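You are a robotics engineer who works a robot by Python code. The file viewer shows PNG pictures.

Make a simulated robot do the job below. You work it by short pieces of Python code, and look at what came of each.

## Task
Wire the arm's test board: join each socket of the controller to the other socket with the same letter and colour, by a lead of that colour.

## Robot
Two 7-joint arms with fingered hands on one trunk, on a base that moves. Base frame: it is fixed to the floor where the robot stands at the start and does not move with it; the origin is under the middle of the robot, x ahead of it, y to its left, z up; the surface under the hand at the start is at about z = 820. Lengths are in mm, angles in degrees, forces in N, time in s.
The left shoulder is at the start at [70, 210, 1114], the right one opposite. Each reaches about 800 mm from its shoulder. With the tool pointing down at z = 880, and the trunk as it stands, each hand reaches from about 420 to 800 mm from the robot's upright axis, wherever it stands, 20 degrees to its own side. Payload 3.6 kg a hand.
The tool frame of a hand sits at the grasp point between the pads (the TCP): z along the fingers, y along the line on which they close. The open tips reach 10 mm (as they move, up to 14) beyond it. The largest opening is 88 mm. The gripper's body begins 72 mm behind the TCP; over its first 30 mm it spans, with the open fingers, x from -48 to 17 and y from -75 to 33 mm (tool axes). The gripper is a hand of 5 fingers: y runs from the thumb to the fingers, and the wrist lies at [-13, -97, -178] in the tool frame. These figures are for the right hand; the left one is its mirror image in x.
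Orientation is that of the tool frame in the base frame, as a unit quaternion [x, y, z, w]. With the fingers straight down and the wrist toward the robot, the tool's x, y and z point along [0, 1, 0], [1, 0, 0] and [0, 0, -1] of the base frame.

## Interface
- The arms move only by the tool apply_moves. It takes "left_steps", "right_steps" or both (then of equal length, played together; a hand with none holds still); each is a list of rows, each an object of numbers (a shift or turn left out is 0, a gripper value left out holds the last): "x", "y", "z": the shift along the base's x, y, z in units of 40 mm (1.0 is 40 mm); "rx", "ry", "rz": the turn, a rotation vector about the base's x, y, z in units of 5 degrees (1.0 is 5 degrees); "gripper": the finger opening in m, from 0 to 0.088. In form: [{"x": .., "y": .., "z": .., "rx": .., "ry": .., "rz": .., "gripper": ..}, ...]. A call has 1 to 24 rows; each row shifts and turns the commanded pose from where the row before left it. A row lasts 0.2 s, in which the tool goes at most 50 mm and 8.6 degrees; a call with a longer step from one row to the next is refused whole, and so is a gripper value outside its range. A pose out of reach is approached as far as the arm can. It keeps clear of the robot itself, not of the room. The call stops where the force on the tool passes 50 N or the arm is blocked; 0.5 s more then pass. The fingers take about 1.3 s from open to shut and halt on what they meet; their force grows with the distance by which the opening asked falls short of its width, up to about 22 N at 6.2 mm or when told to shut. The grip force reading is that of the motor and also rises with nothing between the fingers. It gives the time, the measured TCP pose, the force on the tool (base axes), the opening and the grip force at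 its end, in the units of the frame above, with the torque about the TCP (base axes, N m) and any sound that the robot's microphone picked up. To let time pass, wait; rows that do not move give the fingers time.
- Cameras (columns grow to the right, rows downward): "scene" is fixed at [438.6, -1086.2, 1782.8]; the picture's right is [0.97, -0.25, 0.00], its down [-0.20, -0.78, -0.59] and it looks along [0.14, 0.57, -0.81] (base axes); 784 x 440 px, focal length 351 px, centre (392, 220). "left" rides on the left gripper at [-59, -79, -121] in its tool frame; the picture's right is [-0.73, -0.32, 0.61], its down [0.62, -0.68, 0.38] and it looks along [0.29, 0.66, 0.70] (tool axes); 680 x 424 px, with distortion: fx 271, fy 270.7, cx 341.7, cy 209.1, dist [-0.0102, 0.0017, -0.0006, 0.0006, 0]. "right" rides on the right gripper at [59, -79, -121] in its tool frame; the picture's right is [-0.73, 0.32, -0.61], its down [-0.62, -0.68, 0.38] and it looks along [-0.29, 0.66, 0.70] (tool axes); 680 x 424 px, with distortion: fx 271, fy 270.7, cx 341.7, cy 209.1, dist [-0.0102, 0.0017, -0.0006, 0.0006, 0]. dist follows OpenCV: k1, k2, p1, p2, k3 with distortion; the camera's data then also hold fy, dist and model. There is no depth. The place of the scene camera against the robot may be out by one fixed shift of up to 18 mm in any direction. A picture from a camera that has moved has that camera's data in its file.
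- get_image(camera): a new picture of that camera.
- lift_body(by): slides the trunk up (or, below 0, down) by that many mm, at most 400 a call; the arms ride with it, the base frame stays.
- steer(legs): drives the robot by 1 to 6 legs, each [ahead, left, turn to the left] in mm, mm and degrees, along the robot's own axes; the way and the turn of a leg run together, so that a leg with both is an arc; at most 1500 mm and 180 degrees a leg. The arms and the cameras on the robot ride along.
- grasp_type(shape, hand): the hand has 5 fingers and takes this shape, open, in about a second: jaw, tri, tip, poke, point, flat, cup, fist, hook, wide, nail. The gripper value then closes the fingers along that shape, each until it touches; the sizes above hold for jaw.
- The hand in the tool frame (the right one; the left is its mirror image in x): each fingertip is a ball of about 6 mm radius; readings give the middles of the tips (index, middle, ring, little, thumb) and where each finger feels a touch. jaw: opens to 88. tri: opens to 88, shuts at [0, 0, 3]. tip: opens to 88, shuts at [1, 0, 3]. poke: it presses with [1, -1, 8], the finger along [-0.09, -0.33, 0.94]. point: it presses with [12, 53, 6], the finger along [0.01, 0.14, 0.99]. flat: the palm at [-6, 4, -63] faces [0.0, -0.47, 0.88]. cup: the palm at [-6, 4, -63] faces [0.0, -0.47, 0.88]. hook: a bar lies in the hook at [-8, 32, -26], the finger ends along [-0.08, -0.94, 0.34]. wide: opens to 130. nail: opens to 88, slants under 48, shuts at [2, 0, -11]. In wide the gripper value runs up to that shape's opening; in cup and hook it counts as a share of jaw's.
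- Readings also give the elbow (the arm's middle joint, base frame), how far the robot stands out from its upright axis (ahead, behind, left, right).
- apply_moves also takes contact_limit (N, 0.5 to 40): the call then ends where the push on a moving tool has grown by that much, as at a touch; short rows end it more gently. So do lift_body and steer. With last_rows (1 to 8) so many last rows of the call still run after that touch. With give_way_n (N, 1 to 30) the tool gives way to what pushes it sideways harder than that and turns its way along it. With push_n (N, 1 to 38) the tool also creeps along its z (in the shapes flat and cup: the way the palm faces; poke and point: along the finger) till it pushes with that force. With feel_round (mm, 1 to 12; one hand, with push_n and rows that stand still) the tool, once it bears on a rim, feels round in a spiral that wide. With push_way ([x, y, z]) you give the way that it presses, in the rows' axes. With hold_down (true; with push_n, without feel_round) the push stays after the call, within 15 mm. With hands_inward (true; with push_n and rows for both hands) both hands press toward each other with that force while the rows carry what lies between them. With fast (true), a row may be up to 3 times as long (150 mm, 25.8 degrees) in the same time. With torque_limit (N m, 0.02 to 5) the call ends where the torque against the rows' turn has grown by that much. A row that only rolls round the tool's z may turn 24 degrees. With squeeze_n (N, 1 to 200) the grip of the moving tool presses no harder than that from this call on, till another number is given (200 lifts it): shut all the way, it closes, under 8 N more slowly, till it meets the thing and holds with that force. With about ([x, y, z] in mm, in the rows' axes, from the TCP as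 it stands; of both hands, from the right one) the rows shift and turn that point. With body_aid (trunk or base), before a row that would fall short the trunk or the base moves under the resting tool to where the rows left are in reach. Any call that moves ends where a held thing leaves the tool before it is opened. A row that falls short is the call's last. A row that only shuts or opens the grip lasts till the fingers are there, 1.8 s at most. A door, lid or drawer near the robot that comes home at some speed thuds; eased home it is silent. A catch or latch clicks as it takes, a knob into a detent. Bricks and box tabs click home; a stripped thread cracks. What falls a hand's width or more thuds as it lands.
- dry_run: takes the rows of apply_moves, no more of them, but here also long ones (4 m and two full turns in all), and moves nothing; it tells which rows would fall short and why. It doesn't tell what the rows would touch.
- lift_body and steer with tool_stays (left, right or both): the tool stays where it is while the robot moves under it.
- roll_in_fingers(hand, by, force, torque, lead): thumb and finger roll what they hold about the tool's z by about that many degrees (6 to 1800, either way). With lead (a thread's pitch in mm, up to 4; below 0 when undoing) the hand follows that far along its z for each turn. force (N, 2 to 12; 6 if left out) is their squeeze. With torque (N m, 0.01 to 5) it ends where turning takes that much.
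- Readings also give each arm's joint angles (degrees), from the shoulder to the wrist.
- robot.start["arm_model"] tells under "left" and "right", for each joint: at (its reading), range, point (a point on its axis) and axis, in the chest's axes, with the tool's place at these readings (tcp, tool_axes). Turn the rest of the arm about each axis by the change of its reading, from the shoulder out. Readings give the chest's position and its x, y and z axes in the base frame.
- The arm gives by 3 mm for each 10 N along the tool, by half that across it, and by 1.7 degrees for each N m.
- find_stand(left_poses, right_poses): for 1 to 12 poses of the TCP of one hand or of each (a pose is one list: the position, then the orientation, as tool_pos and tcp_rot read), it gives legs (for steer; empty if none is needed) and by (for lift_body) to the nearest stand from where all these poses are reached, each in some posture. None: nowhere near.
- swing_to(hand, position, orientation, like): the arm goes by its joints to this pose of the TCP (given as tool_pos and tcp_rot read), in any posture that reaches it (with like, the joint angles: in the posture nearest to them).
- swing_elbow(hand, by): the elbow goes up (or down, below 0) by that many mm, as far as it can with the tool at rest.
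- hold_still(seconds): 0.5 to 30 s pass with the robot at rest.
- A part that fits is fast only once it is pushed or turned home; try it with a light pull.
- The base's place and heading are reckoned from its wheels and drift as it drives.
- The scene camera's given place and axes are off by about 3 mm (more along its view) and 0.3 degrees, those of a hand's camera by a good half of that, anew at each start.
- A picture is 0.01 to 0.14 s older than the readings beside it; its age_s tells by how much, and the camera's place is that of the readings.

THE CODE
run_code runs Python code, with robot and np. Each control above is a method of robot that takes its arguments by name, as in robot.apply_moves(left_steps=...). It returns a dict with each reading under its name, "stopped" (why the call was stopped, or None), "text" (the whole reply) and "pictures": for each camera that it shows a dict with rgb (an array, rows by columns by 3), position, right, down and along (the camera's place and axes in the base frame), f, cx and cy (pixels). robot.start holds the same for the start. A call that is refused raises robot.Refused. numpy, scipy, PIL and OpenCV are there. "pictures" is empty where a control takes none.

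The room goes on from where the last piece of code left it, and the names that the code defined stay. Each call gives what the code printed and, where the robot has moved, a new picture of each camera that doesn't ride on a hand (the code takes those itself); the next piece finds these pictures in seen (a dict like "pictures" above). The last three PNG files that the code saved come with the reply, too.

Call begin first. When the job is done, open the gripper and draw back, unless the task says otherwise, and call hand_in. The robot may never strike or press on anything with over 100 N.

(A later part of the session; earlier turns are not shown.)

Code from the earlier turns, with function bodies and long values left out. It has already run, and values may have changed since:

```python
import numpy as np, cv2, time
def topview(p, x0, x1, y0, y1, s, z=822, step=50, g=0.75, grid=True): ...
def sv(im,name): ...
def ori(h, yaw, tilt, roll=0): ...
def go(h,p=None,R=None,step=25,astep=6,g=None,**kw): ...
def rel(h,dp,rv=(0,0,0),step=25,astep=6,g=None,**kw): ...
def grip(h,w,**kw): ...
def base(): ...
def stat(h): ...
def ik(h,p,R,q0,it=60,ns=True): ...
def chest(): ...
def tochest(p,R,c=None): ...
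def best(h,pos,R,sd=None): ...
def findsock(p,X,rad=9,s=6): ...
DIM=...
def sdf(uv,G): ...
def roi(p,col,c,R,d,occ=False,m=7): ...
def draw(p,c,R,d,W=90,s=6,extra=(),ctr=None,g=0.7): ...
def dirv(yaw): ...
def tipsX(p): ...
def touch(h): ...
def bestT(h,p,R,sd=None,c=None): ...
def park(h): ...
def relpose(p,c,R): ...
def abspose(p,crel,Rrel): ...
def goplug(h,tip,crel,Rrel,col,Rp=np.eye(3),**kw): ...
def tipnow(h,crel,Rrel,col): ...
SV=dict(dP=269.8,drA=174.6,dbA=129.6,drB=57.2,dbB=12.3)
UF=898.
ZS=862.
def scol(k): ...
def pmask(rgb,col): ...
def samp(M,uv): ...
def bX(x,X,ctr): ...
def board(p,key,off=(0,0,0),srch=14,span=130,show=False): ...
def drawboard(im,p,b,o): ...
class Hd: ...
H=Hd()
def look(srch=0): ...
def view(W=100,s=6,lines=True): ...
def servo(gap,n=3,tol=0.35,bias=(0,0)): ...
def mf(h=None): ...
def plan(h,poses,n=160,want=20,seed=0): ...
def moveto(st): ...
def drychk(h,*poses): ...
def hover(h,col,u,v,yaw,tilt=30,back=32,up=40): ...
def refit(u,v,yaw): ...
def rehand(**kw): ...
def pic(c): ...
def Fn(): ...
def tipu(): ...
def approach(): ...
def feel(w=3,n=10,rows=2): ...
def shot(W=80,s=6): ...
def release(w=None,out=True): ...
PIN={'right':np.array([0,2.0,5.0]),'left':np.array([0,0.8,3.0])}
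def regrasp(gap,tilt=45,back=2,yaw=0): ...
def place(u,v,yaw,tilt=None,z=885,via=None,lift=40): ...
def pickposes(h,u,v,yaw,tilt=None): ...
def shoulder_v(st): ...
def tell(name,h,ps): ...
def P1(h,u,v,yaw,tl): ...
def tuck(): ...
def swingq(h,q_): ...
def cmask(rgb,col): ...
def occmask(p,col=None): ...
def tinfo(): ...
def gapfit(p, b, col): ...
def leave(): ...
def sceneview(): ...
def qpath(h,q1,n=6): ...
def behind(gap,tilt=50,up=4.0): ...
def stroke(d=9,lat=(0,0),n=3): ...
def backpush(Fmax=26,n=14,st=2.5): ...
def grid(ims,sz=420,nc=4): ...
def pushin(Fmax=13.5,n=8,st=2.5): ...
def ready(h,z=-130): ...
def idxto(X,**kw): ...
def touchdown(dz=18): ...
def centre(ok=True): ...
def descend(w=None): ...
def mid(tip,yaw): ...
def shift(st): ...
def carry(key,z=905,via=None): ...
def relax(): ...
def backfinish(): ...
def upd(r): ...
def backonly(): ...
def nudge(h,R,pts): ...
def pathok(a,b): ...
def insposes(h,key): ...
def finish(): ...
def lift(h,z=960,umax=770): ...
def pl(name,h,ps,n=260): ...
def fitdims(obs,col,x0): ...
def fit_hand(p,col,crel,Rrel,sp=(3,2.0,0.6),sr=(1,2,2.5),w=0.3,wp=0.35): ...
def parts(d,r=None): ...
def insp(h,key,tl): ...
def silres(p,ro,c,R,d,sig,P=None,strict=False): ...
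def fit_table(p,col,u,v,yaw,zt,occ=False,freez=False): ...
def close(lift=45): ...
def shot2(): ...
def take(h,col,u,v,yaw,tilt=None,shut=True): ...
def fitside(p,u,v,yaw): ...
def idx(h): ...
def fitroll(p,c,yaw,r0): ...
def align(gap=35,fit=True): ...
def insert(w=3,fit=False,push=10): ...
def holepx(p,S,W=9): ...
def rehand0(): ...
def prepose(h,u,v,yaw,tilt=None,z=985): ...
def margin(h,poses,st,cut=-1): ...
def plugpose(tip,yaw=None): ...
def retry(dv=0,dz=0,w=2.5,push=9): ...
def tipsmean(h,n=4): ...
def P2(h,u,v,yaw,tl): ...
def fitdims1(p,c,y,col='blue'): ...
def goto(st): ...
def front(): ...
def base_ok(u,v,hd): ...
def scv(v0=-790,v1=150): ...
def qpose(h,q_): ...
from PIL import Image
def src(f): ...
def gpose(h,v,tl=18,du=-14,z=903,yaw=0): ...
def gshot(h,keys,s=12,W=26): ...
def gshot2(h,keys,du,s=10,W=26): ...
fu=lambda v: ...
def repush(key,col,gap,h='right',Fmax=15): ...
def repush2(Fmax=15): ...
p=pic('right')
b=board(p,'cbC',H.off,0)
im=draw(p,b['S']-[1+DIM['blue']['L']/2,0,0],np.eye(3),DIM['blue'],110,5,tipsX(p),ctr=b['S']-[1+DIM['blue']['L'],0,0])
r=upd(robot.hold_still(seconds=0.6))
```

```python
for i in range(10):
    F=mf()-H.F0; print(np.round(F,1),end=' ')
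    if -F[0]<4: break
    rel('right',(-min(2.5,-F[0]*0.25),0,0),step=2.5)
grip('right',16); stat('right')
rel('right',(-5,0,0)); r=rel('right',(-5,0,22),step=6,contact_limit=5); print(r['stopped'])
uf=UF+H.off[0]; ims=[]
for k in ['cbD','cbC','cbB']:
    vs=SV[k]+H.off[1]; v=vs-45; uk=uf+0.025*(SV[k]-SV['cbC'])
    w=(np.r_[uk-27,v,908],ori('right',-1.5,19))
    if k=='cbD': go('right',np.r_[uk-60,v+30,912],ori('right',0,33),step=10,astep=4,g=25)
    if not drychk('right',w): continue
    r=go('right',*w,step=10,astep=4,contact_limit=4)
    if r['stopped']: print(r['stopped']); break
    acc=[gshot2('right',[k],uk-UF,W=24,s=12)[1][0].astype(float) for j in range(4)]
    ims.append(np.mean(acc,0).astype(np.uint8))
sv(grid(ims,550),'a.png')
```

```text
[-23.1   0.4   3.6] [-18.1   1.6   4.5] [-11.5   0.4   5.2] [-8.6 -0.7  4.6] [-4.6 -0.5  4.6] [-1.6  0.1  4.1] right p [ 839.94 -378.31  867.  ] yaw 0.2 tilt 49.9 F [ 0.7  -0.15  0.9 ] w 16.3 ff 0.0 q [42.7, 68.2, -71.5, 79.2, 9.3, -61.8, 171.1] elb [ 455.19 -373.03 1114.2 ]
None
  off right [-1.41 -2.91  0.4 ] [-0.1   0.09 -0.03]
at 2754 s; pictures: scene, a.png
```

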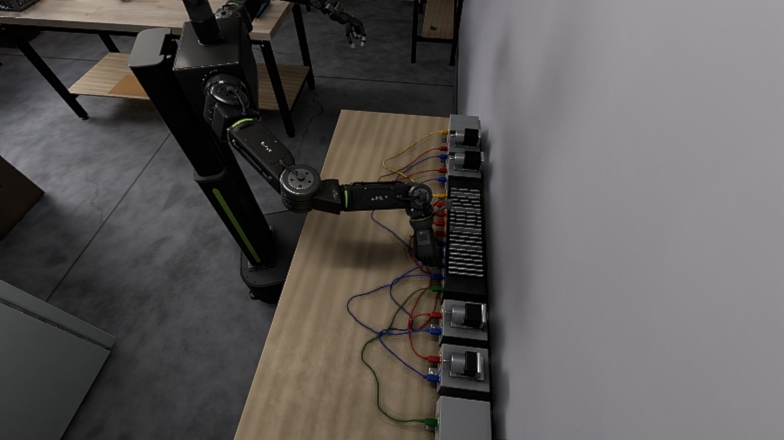

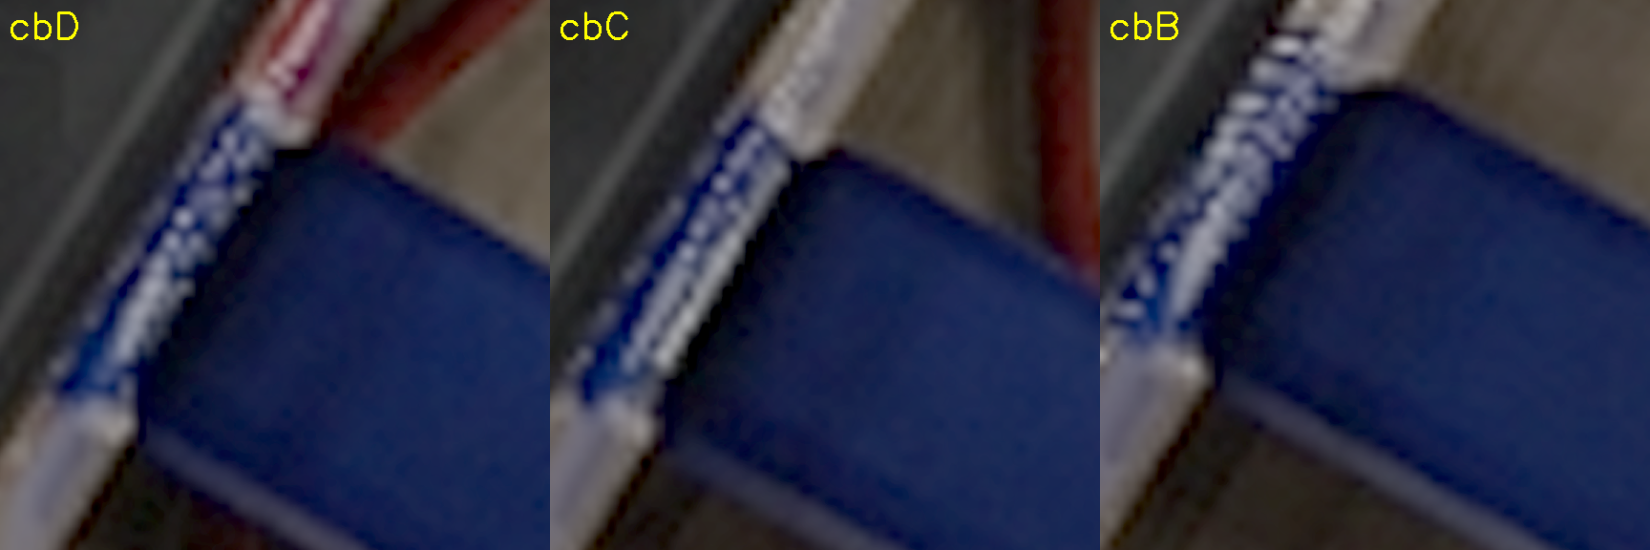

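```python
uk=UF+H.off[0]; vs=SV['cbC']+H.off[1]
w=(np.r_[uk-48,vs-40,935],ori('right',-1.5,12))
if not drychk('right',w): w=(np.r_[uk-42,vs-40,935],ori('right',-1.5,19))
r=go('right',*w,step=10,astep=4,contact_limit=4); print(r['stopped']); stat('right')
ps_=[pic('right') for j in range(6)]
p=dict(ps_[0]); p['rgb']=np.mean([q['rgb'].astype(float) for q in ps_],0).astype(np.uint8)
im=topview(p,uk-50,uk+10,vs-105,vs+65,8,z=ZS+H.off[2]+6.4,step=10,g=0.5,grid=False)
print(im.shape); sv(im,'a.png'); Image.fromarray(p['rgb']).resize((1360,848),Image.LANCZOS).save('b.png')
```

```text
None
right p [ 835.16 -419.81  936.3 ] yaw -1.7 tilt 11.9 F [0.34 0.24 0.  ] w 23.8 ff 0.0 q [68.6, 64.8, -76.4, 60.8, 46.0, -81.2, 113.9] elb [ 498.51 -352.83 1156.2 ]
(480, 1360, 3)
at 2756 s; pictures: scene, a.png, b.png
```

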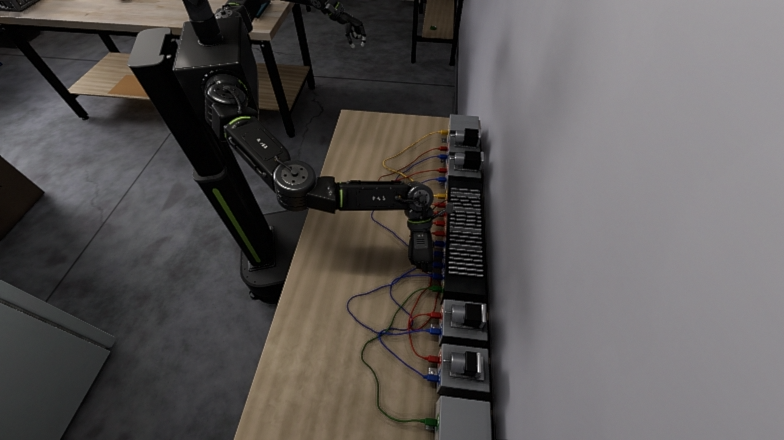

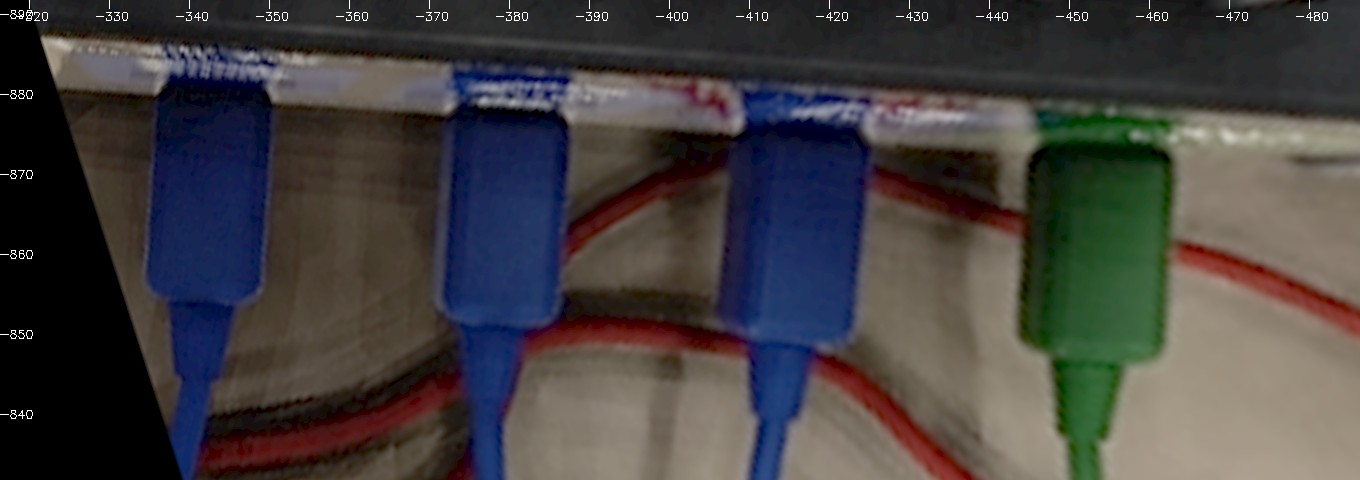

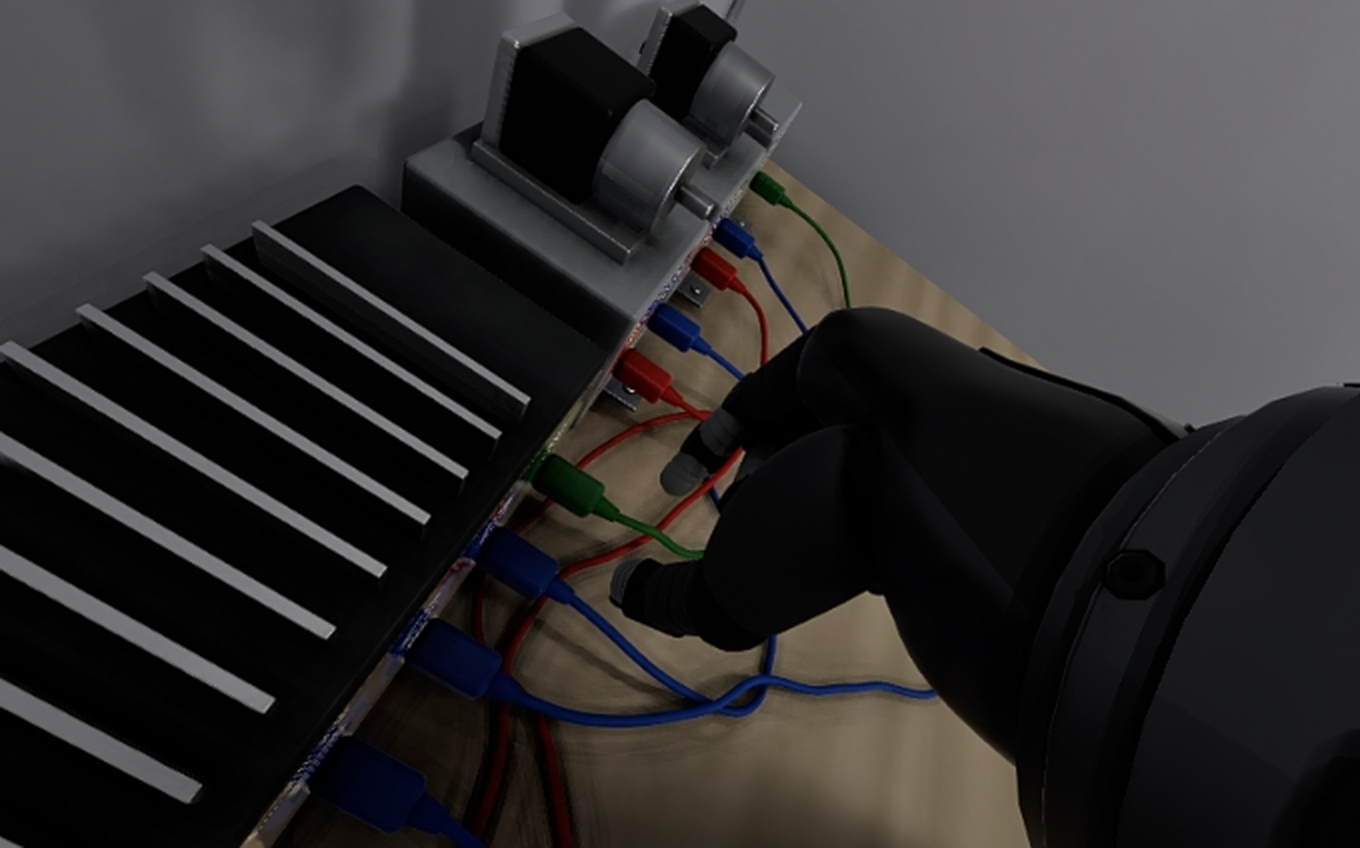

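```python
r=rel('right',(-40,0,40),step=12,contact_limit=5); print(r['stopped'])
def avgpic(h,n=3):
    ps_=[pic(h) for j in range(n)]; p=dict(ps_[0]); p['rgb']=np.mean([q['rgb'].astype(float) for q in ps_],0).astype(np.uint8); return p
ovs=[]
for w in [(np.r_[700,-470,1010],ori('right',10,20)),(np.r_[700,-330,1010],ori('right',15,20))]:
    if drychk('right',w):
        go('right',*w,step=20,astep=5); stat('right'); ovs.append(avgpic('right'))
for i,p in enumerate(ovs):
    g_=(255*(p['rgb']/255.)**0.65).astype(np.uint8)
    Image.fromarray(g_).resize((1530,954),Image.LANCZOS).save('ab'[i]+'.png')
```

```text
None
right p [ 701.2  -470.17 1009.9 ] yaw 10.4 tilt 20.0 F [ 0.29 -0.74  0.6 ] w 23.8 ff 0.0 q [106.3, 104.6, -109.3, 104.2, 44.7, -76.4, 109.1] elb [ 323.94 -441.54 1187.2 ]
right p [ 698.38 -330.89 1010.  ] yaw 14.8 tilt 20.3 F [-0.26  0.11  0.5 ] w 23.8 ff 0.1 q [65.4, 93.6, -81.3, 120.4, 41.5, -81.9, 134.6] elb [ 379.97 -431.29 1253.5 ]
at 2763 s; pictures: scene, a.png, b.png
```

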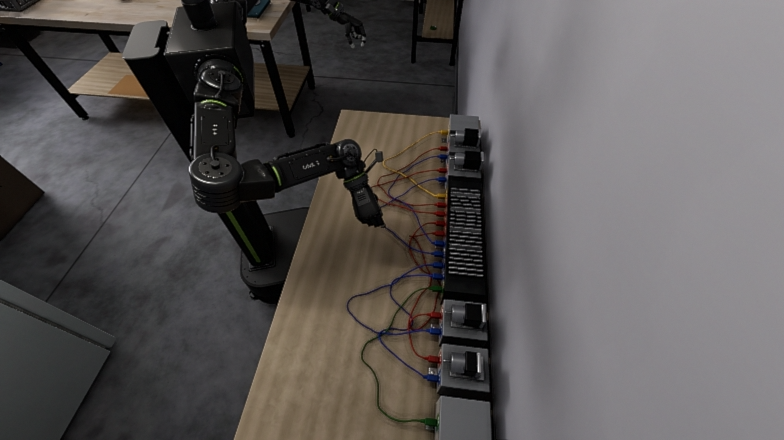

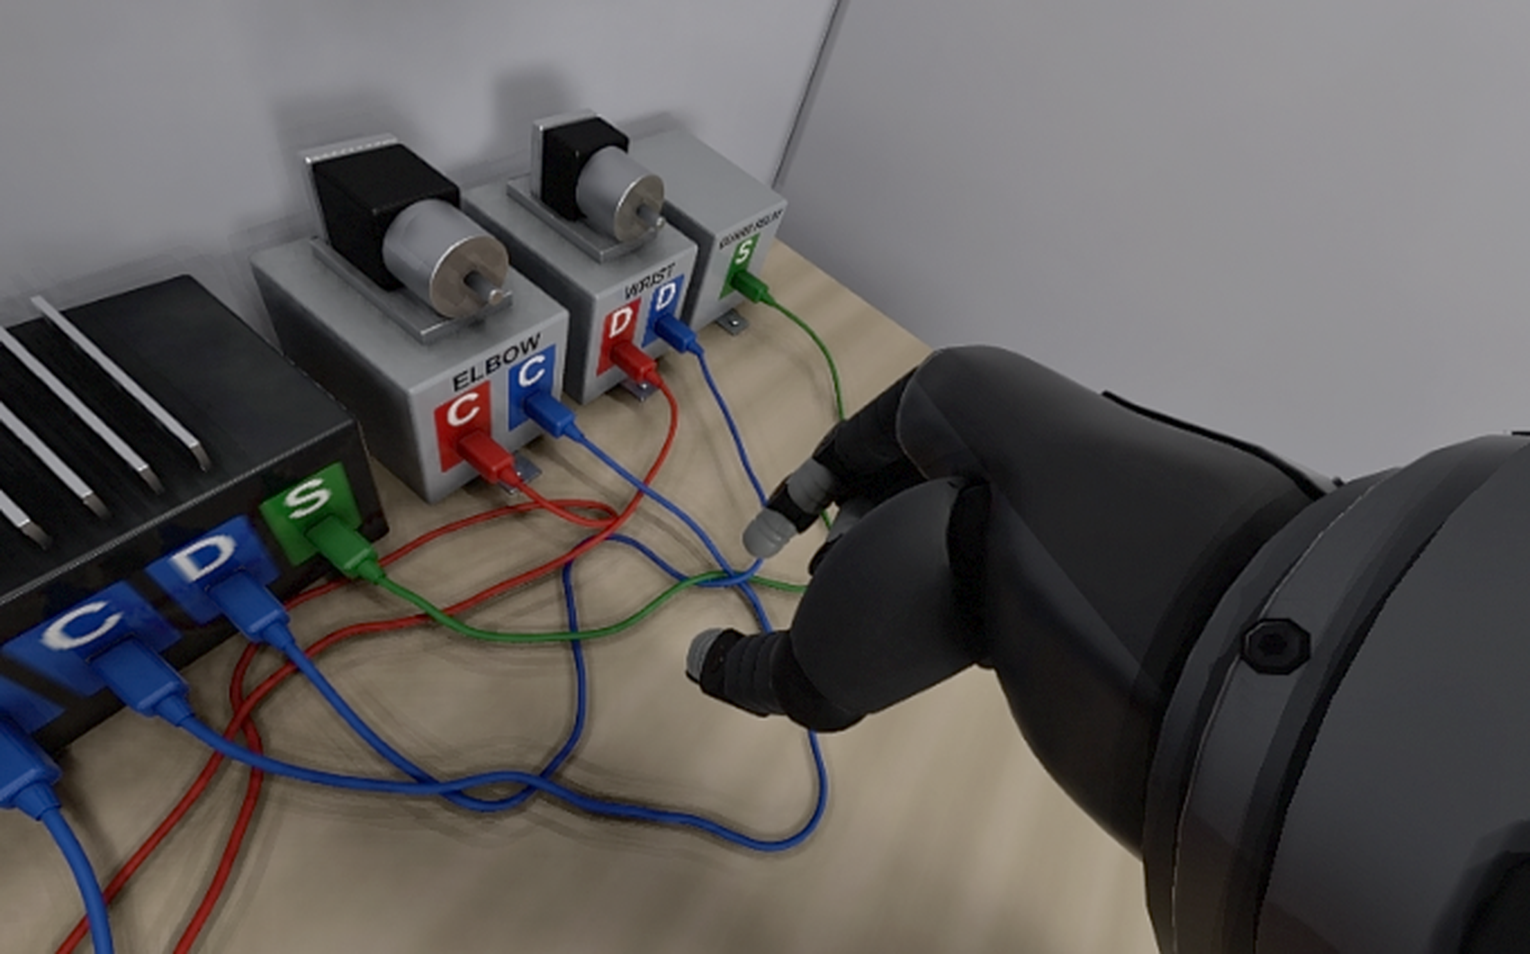

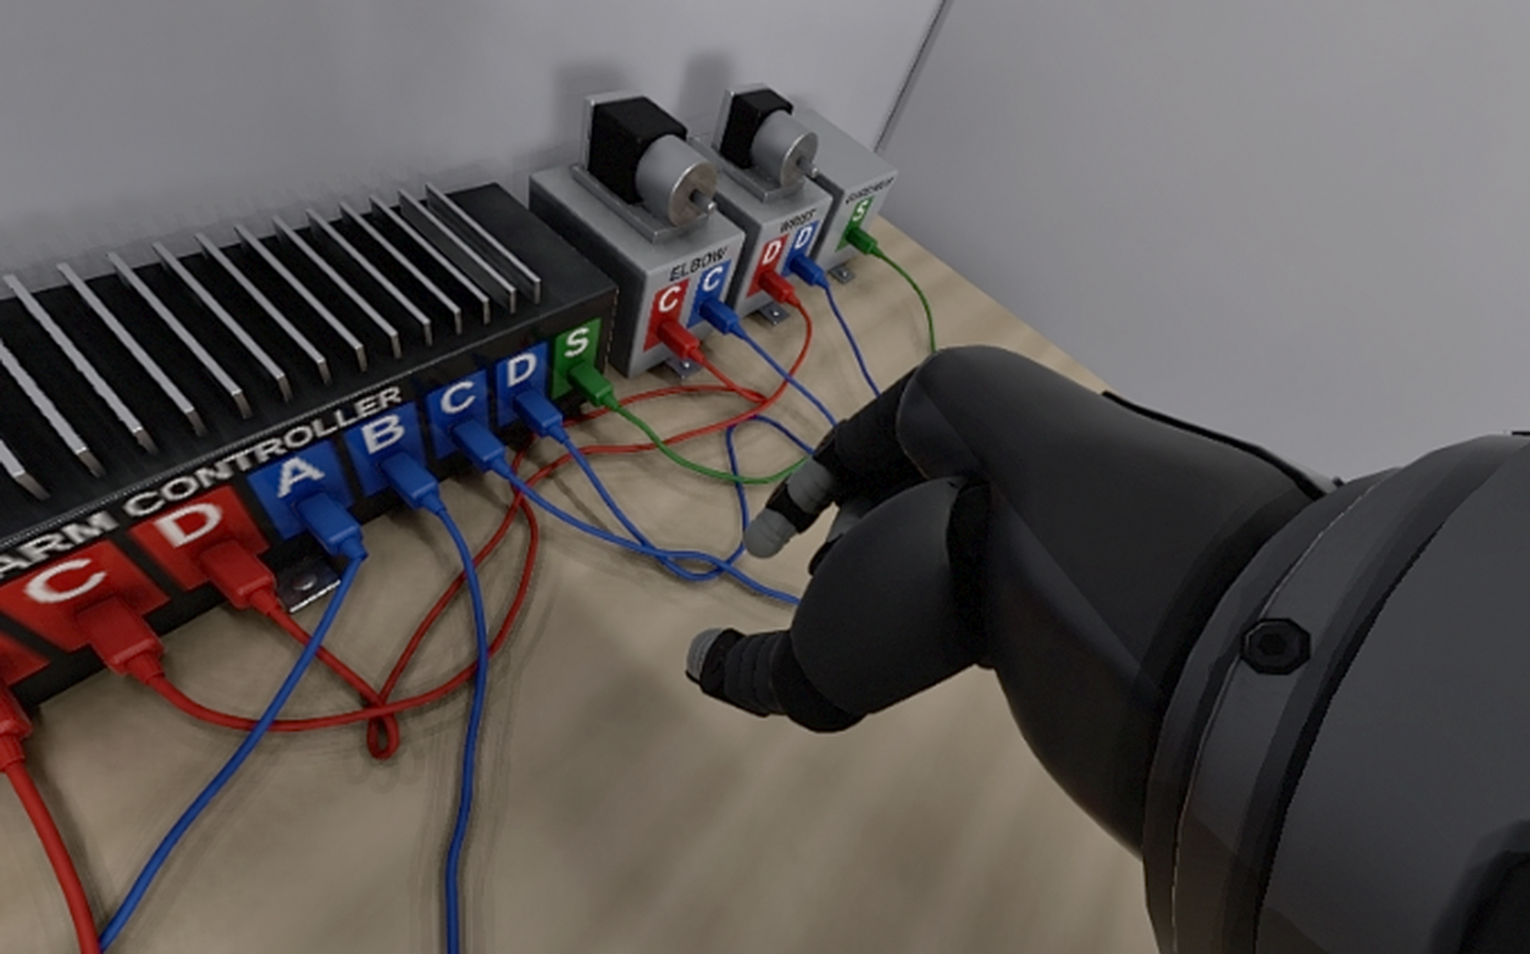

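```python
ready('right')
print(pathok(base(),(195,-270,-3)))
moveto((195,-270,-3))
ovs=[]
for w in [(np.r_[680,-60,1030],ori('left',-45,25)),(np.r_[700,90,1010],ori('left',-20,22))]:
    if drychk('left',w):
        go('left',*w,step=20,astep=5); stat('left'); ovs.append(avgpic('left'))
for i,p in enumerate(ovs):
    g_=(255*(p['rgb']/255.)**0.75).astype(np.uint8)
    Image.fromarray(g_).resize((1530,954),Image.LANCZOS).save('ab'[i]+'.png')
```

```text
right p [ 701.39  -68.61 1118.4 ] yaw 96.1 tilt 24.8 F [ 0.46 -0.36  0.4 ] w 24.3 ff 0.0 q [73.2, 79.6, -66.4, 124.1, 71.4, -58.5, 67.2] elb [ 441.5  -400.31 1237.2 ]
True
  base [ 198.3 -271.8   -3.8]
left p [ 680.16  -61.57 1028.5 ] yaw -44.9 tilt 24.9 F [0.65 0.26 0.8 ] w 24.8 ff 0.0 q [94.5, 67.2, -108.0, 136.7, 36.6, -82.0, 135.0] elb [ 444.52  197.4  1245.4 ]
  off left [-0.68 -1.9  -2.5 ] [-0.   -0.16  0.35]
left p [ 700.68   91.9  1012.5 ] yaw -20.3 tilt 21.8 F [ 0.07 -0.19  0.1 ] w 24.8 ff 0.2 q [101.6, 78.3, -116.5, 124.0, 40.6, -81.7, 135.5] elb [ 389.52  227.84 1248.9 ]
at 2773 s; pictures: scene, a.png, b.png
```

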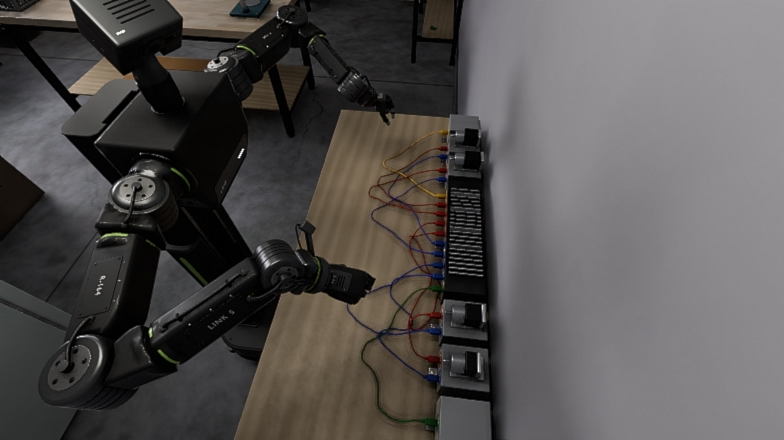

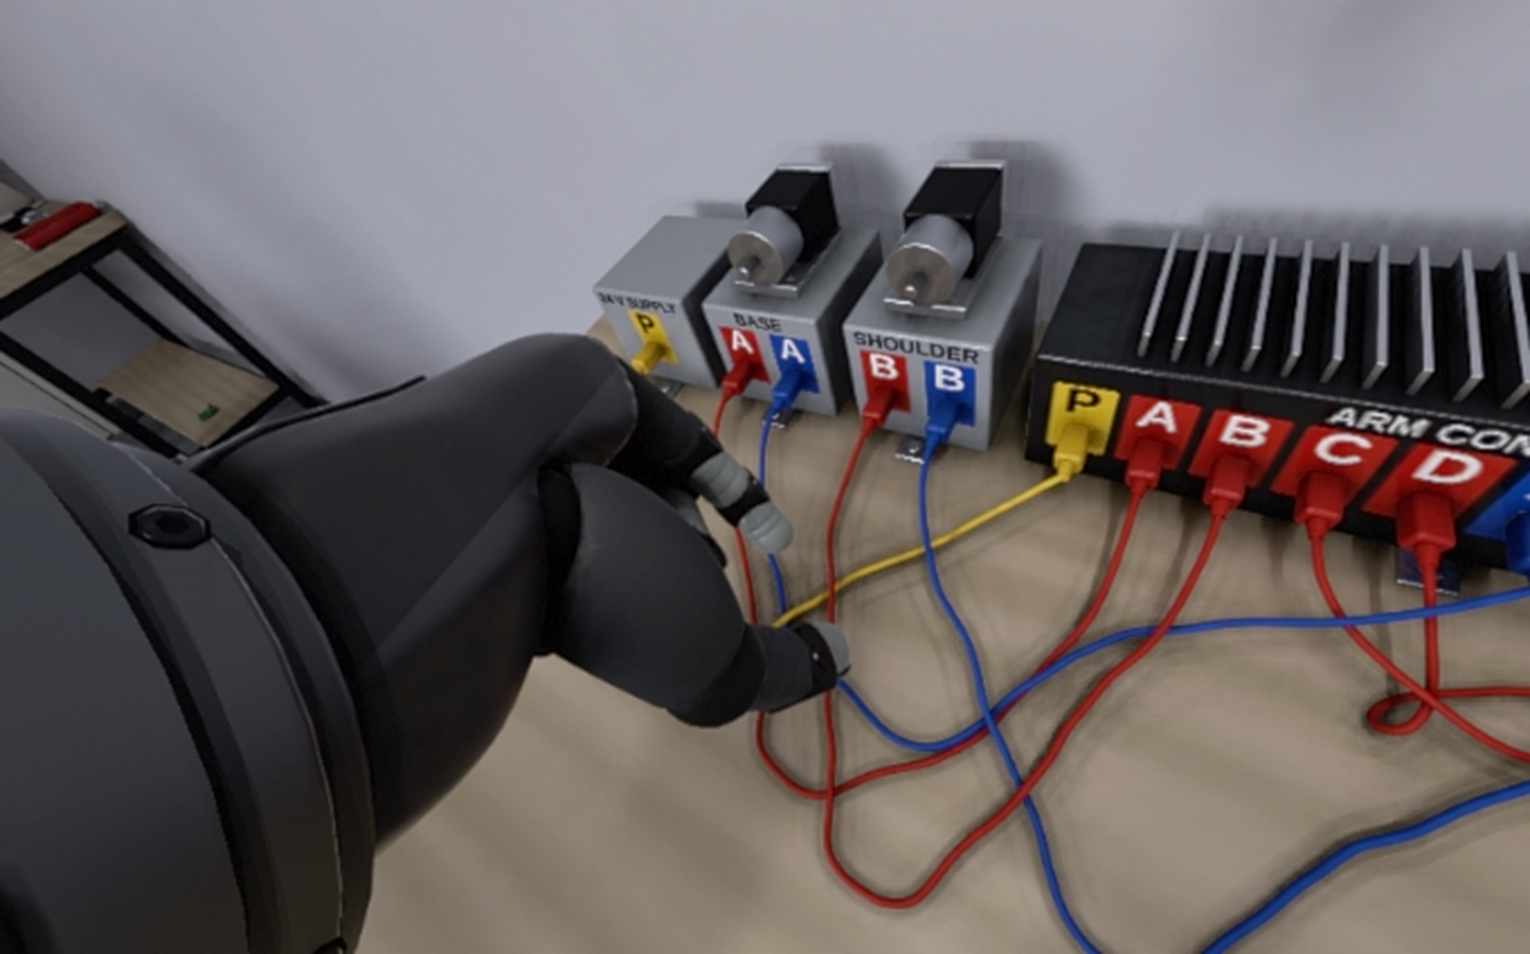

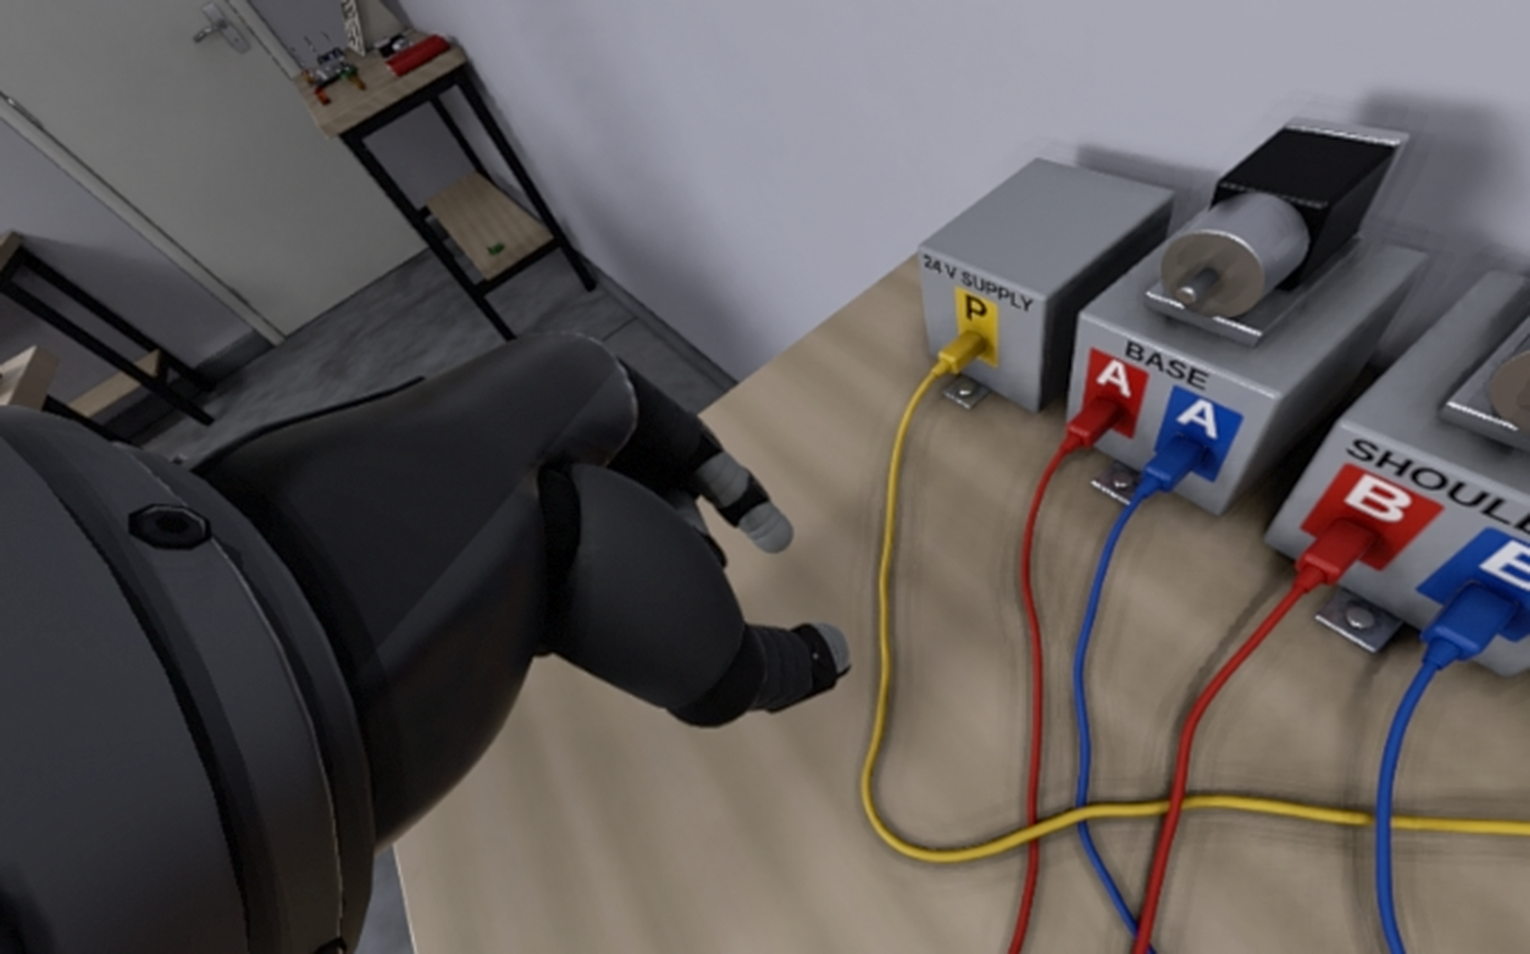

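```python
w=(np.r_[790,130,950],ori('left',-3,33))
if drychk('left',w):
    go('left',*w,step=20,astep=5)
    p=pic('left'); b=board(p,'drA',[8,-46,-4],16); print(b)
    if b['n']>35 and b['rms']<0.7:
        H.off=b['x'][:3].copy(); S=b['S']; sl=-np.radians(b['x'][5]); ims=[]
        for k in ['dbA','drA','dP']:
            vs=SV[k]+H.off[1]; uk=S[0]+sl*(SV[k]-SV['drA'])
            done=False
            for dv in (35,10,-20,-45):
                w=(np.r_[uk-33,vs+dv,910],ori('left',0,19))
                if drychk('left',w): done=True; break
            if not done: continue
            r=go('left',*w,step=10,astep=4,contact_limit=4)
            if r['stopped']: print(r['stopped']); break
            ims.append(np.mean([gshot2('left',[k],uk-UF,W=28,s=10)[1][0].astype(float) for j in range(3)],0).astype(np.uint8))
        stat('left'); sv(grid(ims,550),'c.png')
```

```text
{'x': array([ 17.75, -51.61,  -3.55,   0.09,   0.06,  -1.33,  -0.33]), 'S': array([915.75, 122.99, 858.45]), 'n': 61, 'rms': np.float64(0.37965412712669816), 'ctr': array([898. , 174.6, 862. ]), 'key': 'drA'}
left p [883.53 255.39 909.  ] yaw -0.1 tilt 19.3 F [ 0.69  0.16 -0.5 ] w 24.8 ff 0.0 q [73.9, 33.9, -101.3, 17.9, 63.5, -51.5, 104.0] elb [ 546.27   63.28 1160.  ]
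at 2786 s; pictures: scene, c.png
```

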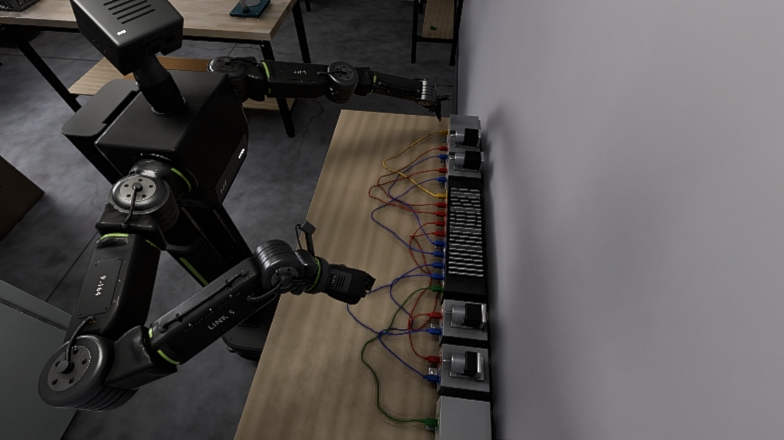

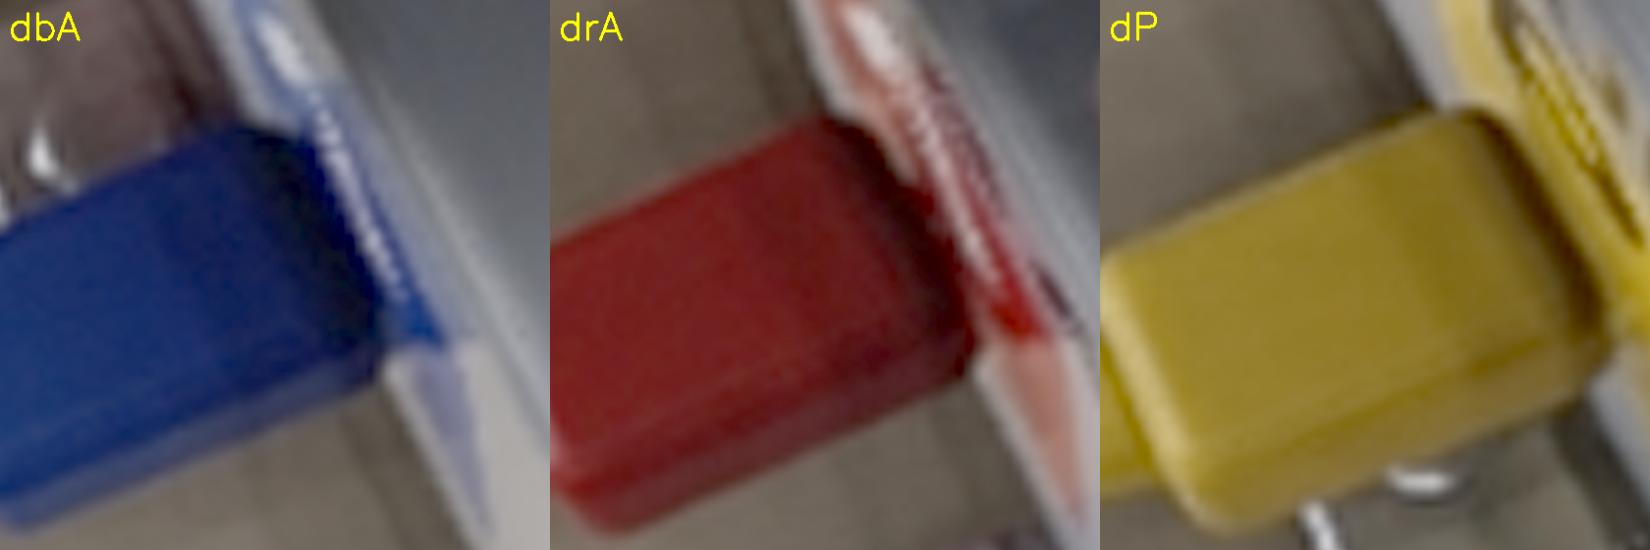

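```python
uk=S[0]; vs=S[1]
outs=[]
for v,(a0,a1) in [(vs+20,(-70,120)),(vs-95,(-185,25))]:
    w=(np.r_[uk-46+sl*(v-vs),v,935],ori('left',0,14))
    if not drychk('left',w): w=(np.r_[uk-40+sl*(v-vs),v,935],ori('left',0,19))
    r=go('left',*w,step=10,astep=4,contact_limit=4); print(r['stopped']); stat('left')
    p=avgpic('left',5)
    outs.append(topview(p,uk-48,uk+12,vs+a0,vs+a0+190,8,z=S[2]+6.6,step=10,g=0.55,grid=False))
sv(np.vstack(outs),'a.png')
```

```text
None
left p [869.81 141.85 936.8 ] yaw 0.3 tilt 14.0 F [-0.57  0.1  -0.6 ] w 24.8 ff 0.2 q [85.2, 40.0, -110.8, 54.2, 60.1, -72.5, 125.6] elb [ 543.16   95.9  1209.7 ]
None
left p [866.93  28.06 937.2 ] yaw 0.2 tilt 14.1 F [ 0.22 -0.02 -0.6 ] w 24.8 ff 0.2 q [88.4, 30.1, -115.7, 60.3, 64.1, -79.9, 138.0] elb [ 567.43   49.02 1216.7 ]
at 2796 s; pictures: scene, a.png
```

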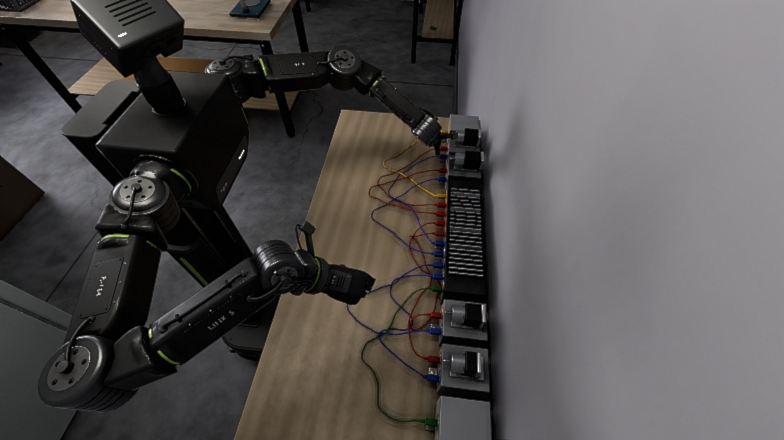

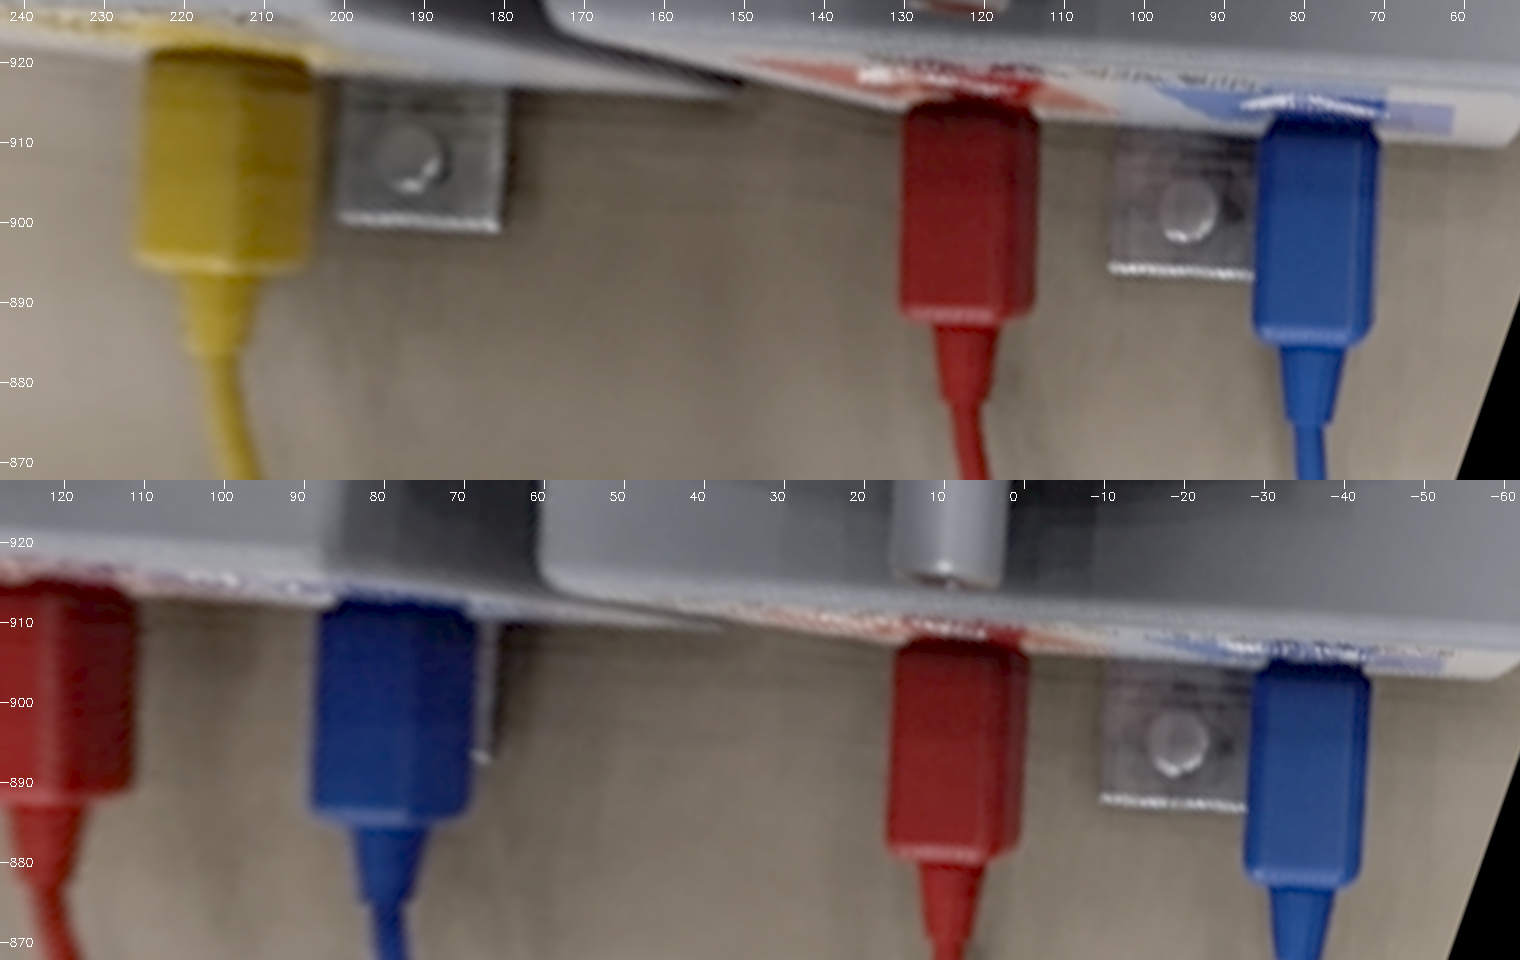

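```python
r=rel('left',(-50,0,45),step=12,contact_limit=5); print(r['stopped'])
go('left',np.r_[740,20,1030],ori('left',-30,25),step=20,astep=5)
ready('left')
grip('left',80); grip('right',80)
print(pathok(base(),(40,-100,10)))
if pathok(base(),(40,-100,10)): moveto((40,-100,10))
r=upd(robot.hold_still(seconds=5)); print(r['text'][-700:])
stat('left'); stat('right')
sv(scv(-800,360),'a.png')
```

```text
None
left p [ 704.55  -42.13 1101.1 ] yaw -83.8 tilt 25.0 F [-0.33  0.3   0.4 ] w 24.8 ff 0.2 q [87.4, 80.3, -79.9, 123.7, 74.1, -57.0, 66.7] elb [ 378.53  224.92 1226.  ]
True
  base [  33.7 -100.6   10.4]
: [0.806, 0.551, 0.177, -0.123]
right_ft_force: [0.8, -0.1, 0.0]
right_mean force: [-0.03, 0.0, 0.0]
right_ft_torque: [-0.01, 0.01, -0.01]
right_gripper_width: 77.1
right_finger_force: 0.0
right_shape: tip
right_fingertips: [[-0.1, 46.7, 2.7], [-6.4, -3.7, -40.4], [-21.5, -5.5, -46.4], [-30.7, -7.1, -52.1], [0.5, -45.3, 1.8]]
right_joint angles: [87.0, 79.5, -75.2, 123.2, 76.4, -60.9, 66.4]
right_elbow: [51.0, -635.1, 1221.3]
trunk travel left (down, up): [-754.0, 186.0]
robot x, y, heading: [-5.2, -106.0, -11.0]
stands out: [546.0, 267.0, 575.0, 575.0]
chest position: [-0.5, -108.5, 1218.2]
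chest axes: [[0.9813, -0.1923, -0.002], [0.1923, 0.9813, 0.0], [0.002, -0.0004, 1.0]]
stops so far: 2
left p [ 474.04  242.38 1102.8 ] yaw -69.7 tilt 25.0 F [ 0.04  0.45 -0.3 ] w 77.8 ff 0.0 q [87.7, 80.2, -79.6, 123.6, 74.5, -57.5, 66.6] elb [  94.8   424.35 1223.  ]
right p [ 566.85 -270.41 1118.5 ] yaw 90.1 tilt 24.9 F [0.78 0.2  0.  ] w 77.1 ff 0.0 q [87.0, 79.5, -75.2, 123.2, 76.4, -60.9, 66.4] elb [ 279.22 -572.7  1221.3 ]
at 2814 s; pictures: scene, a.png
```

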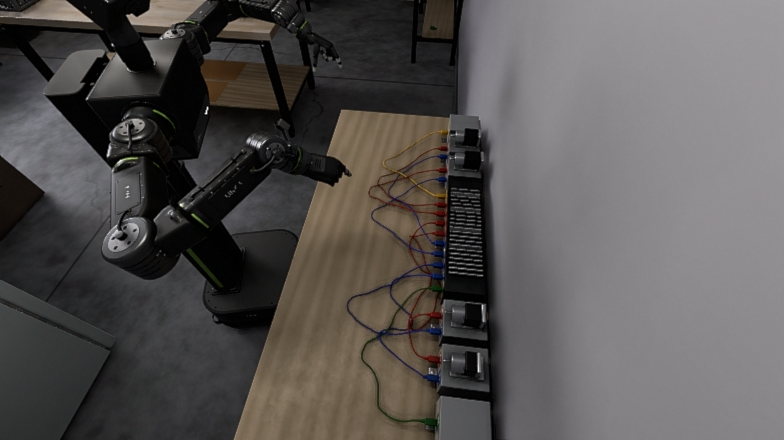

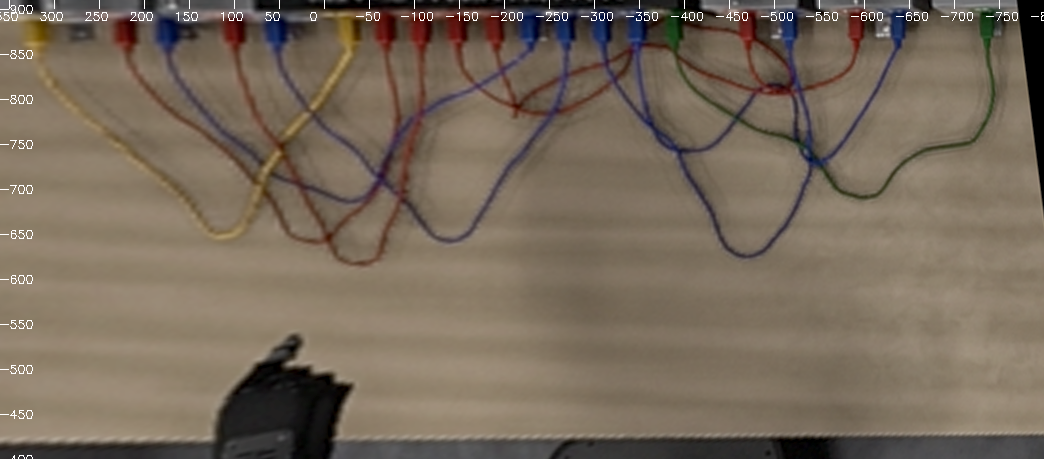

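Request:
hand_in()

```text
Handed in.
```

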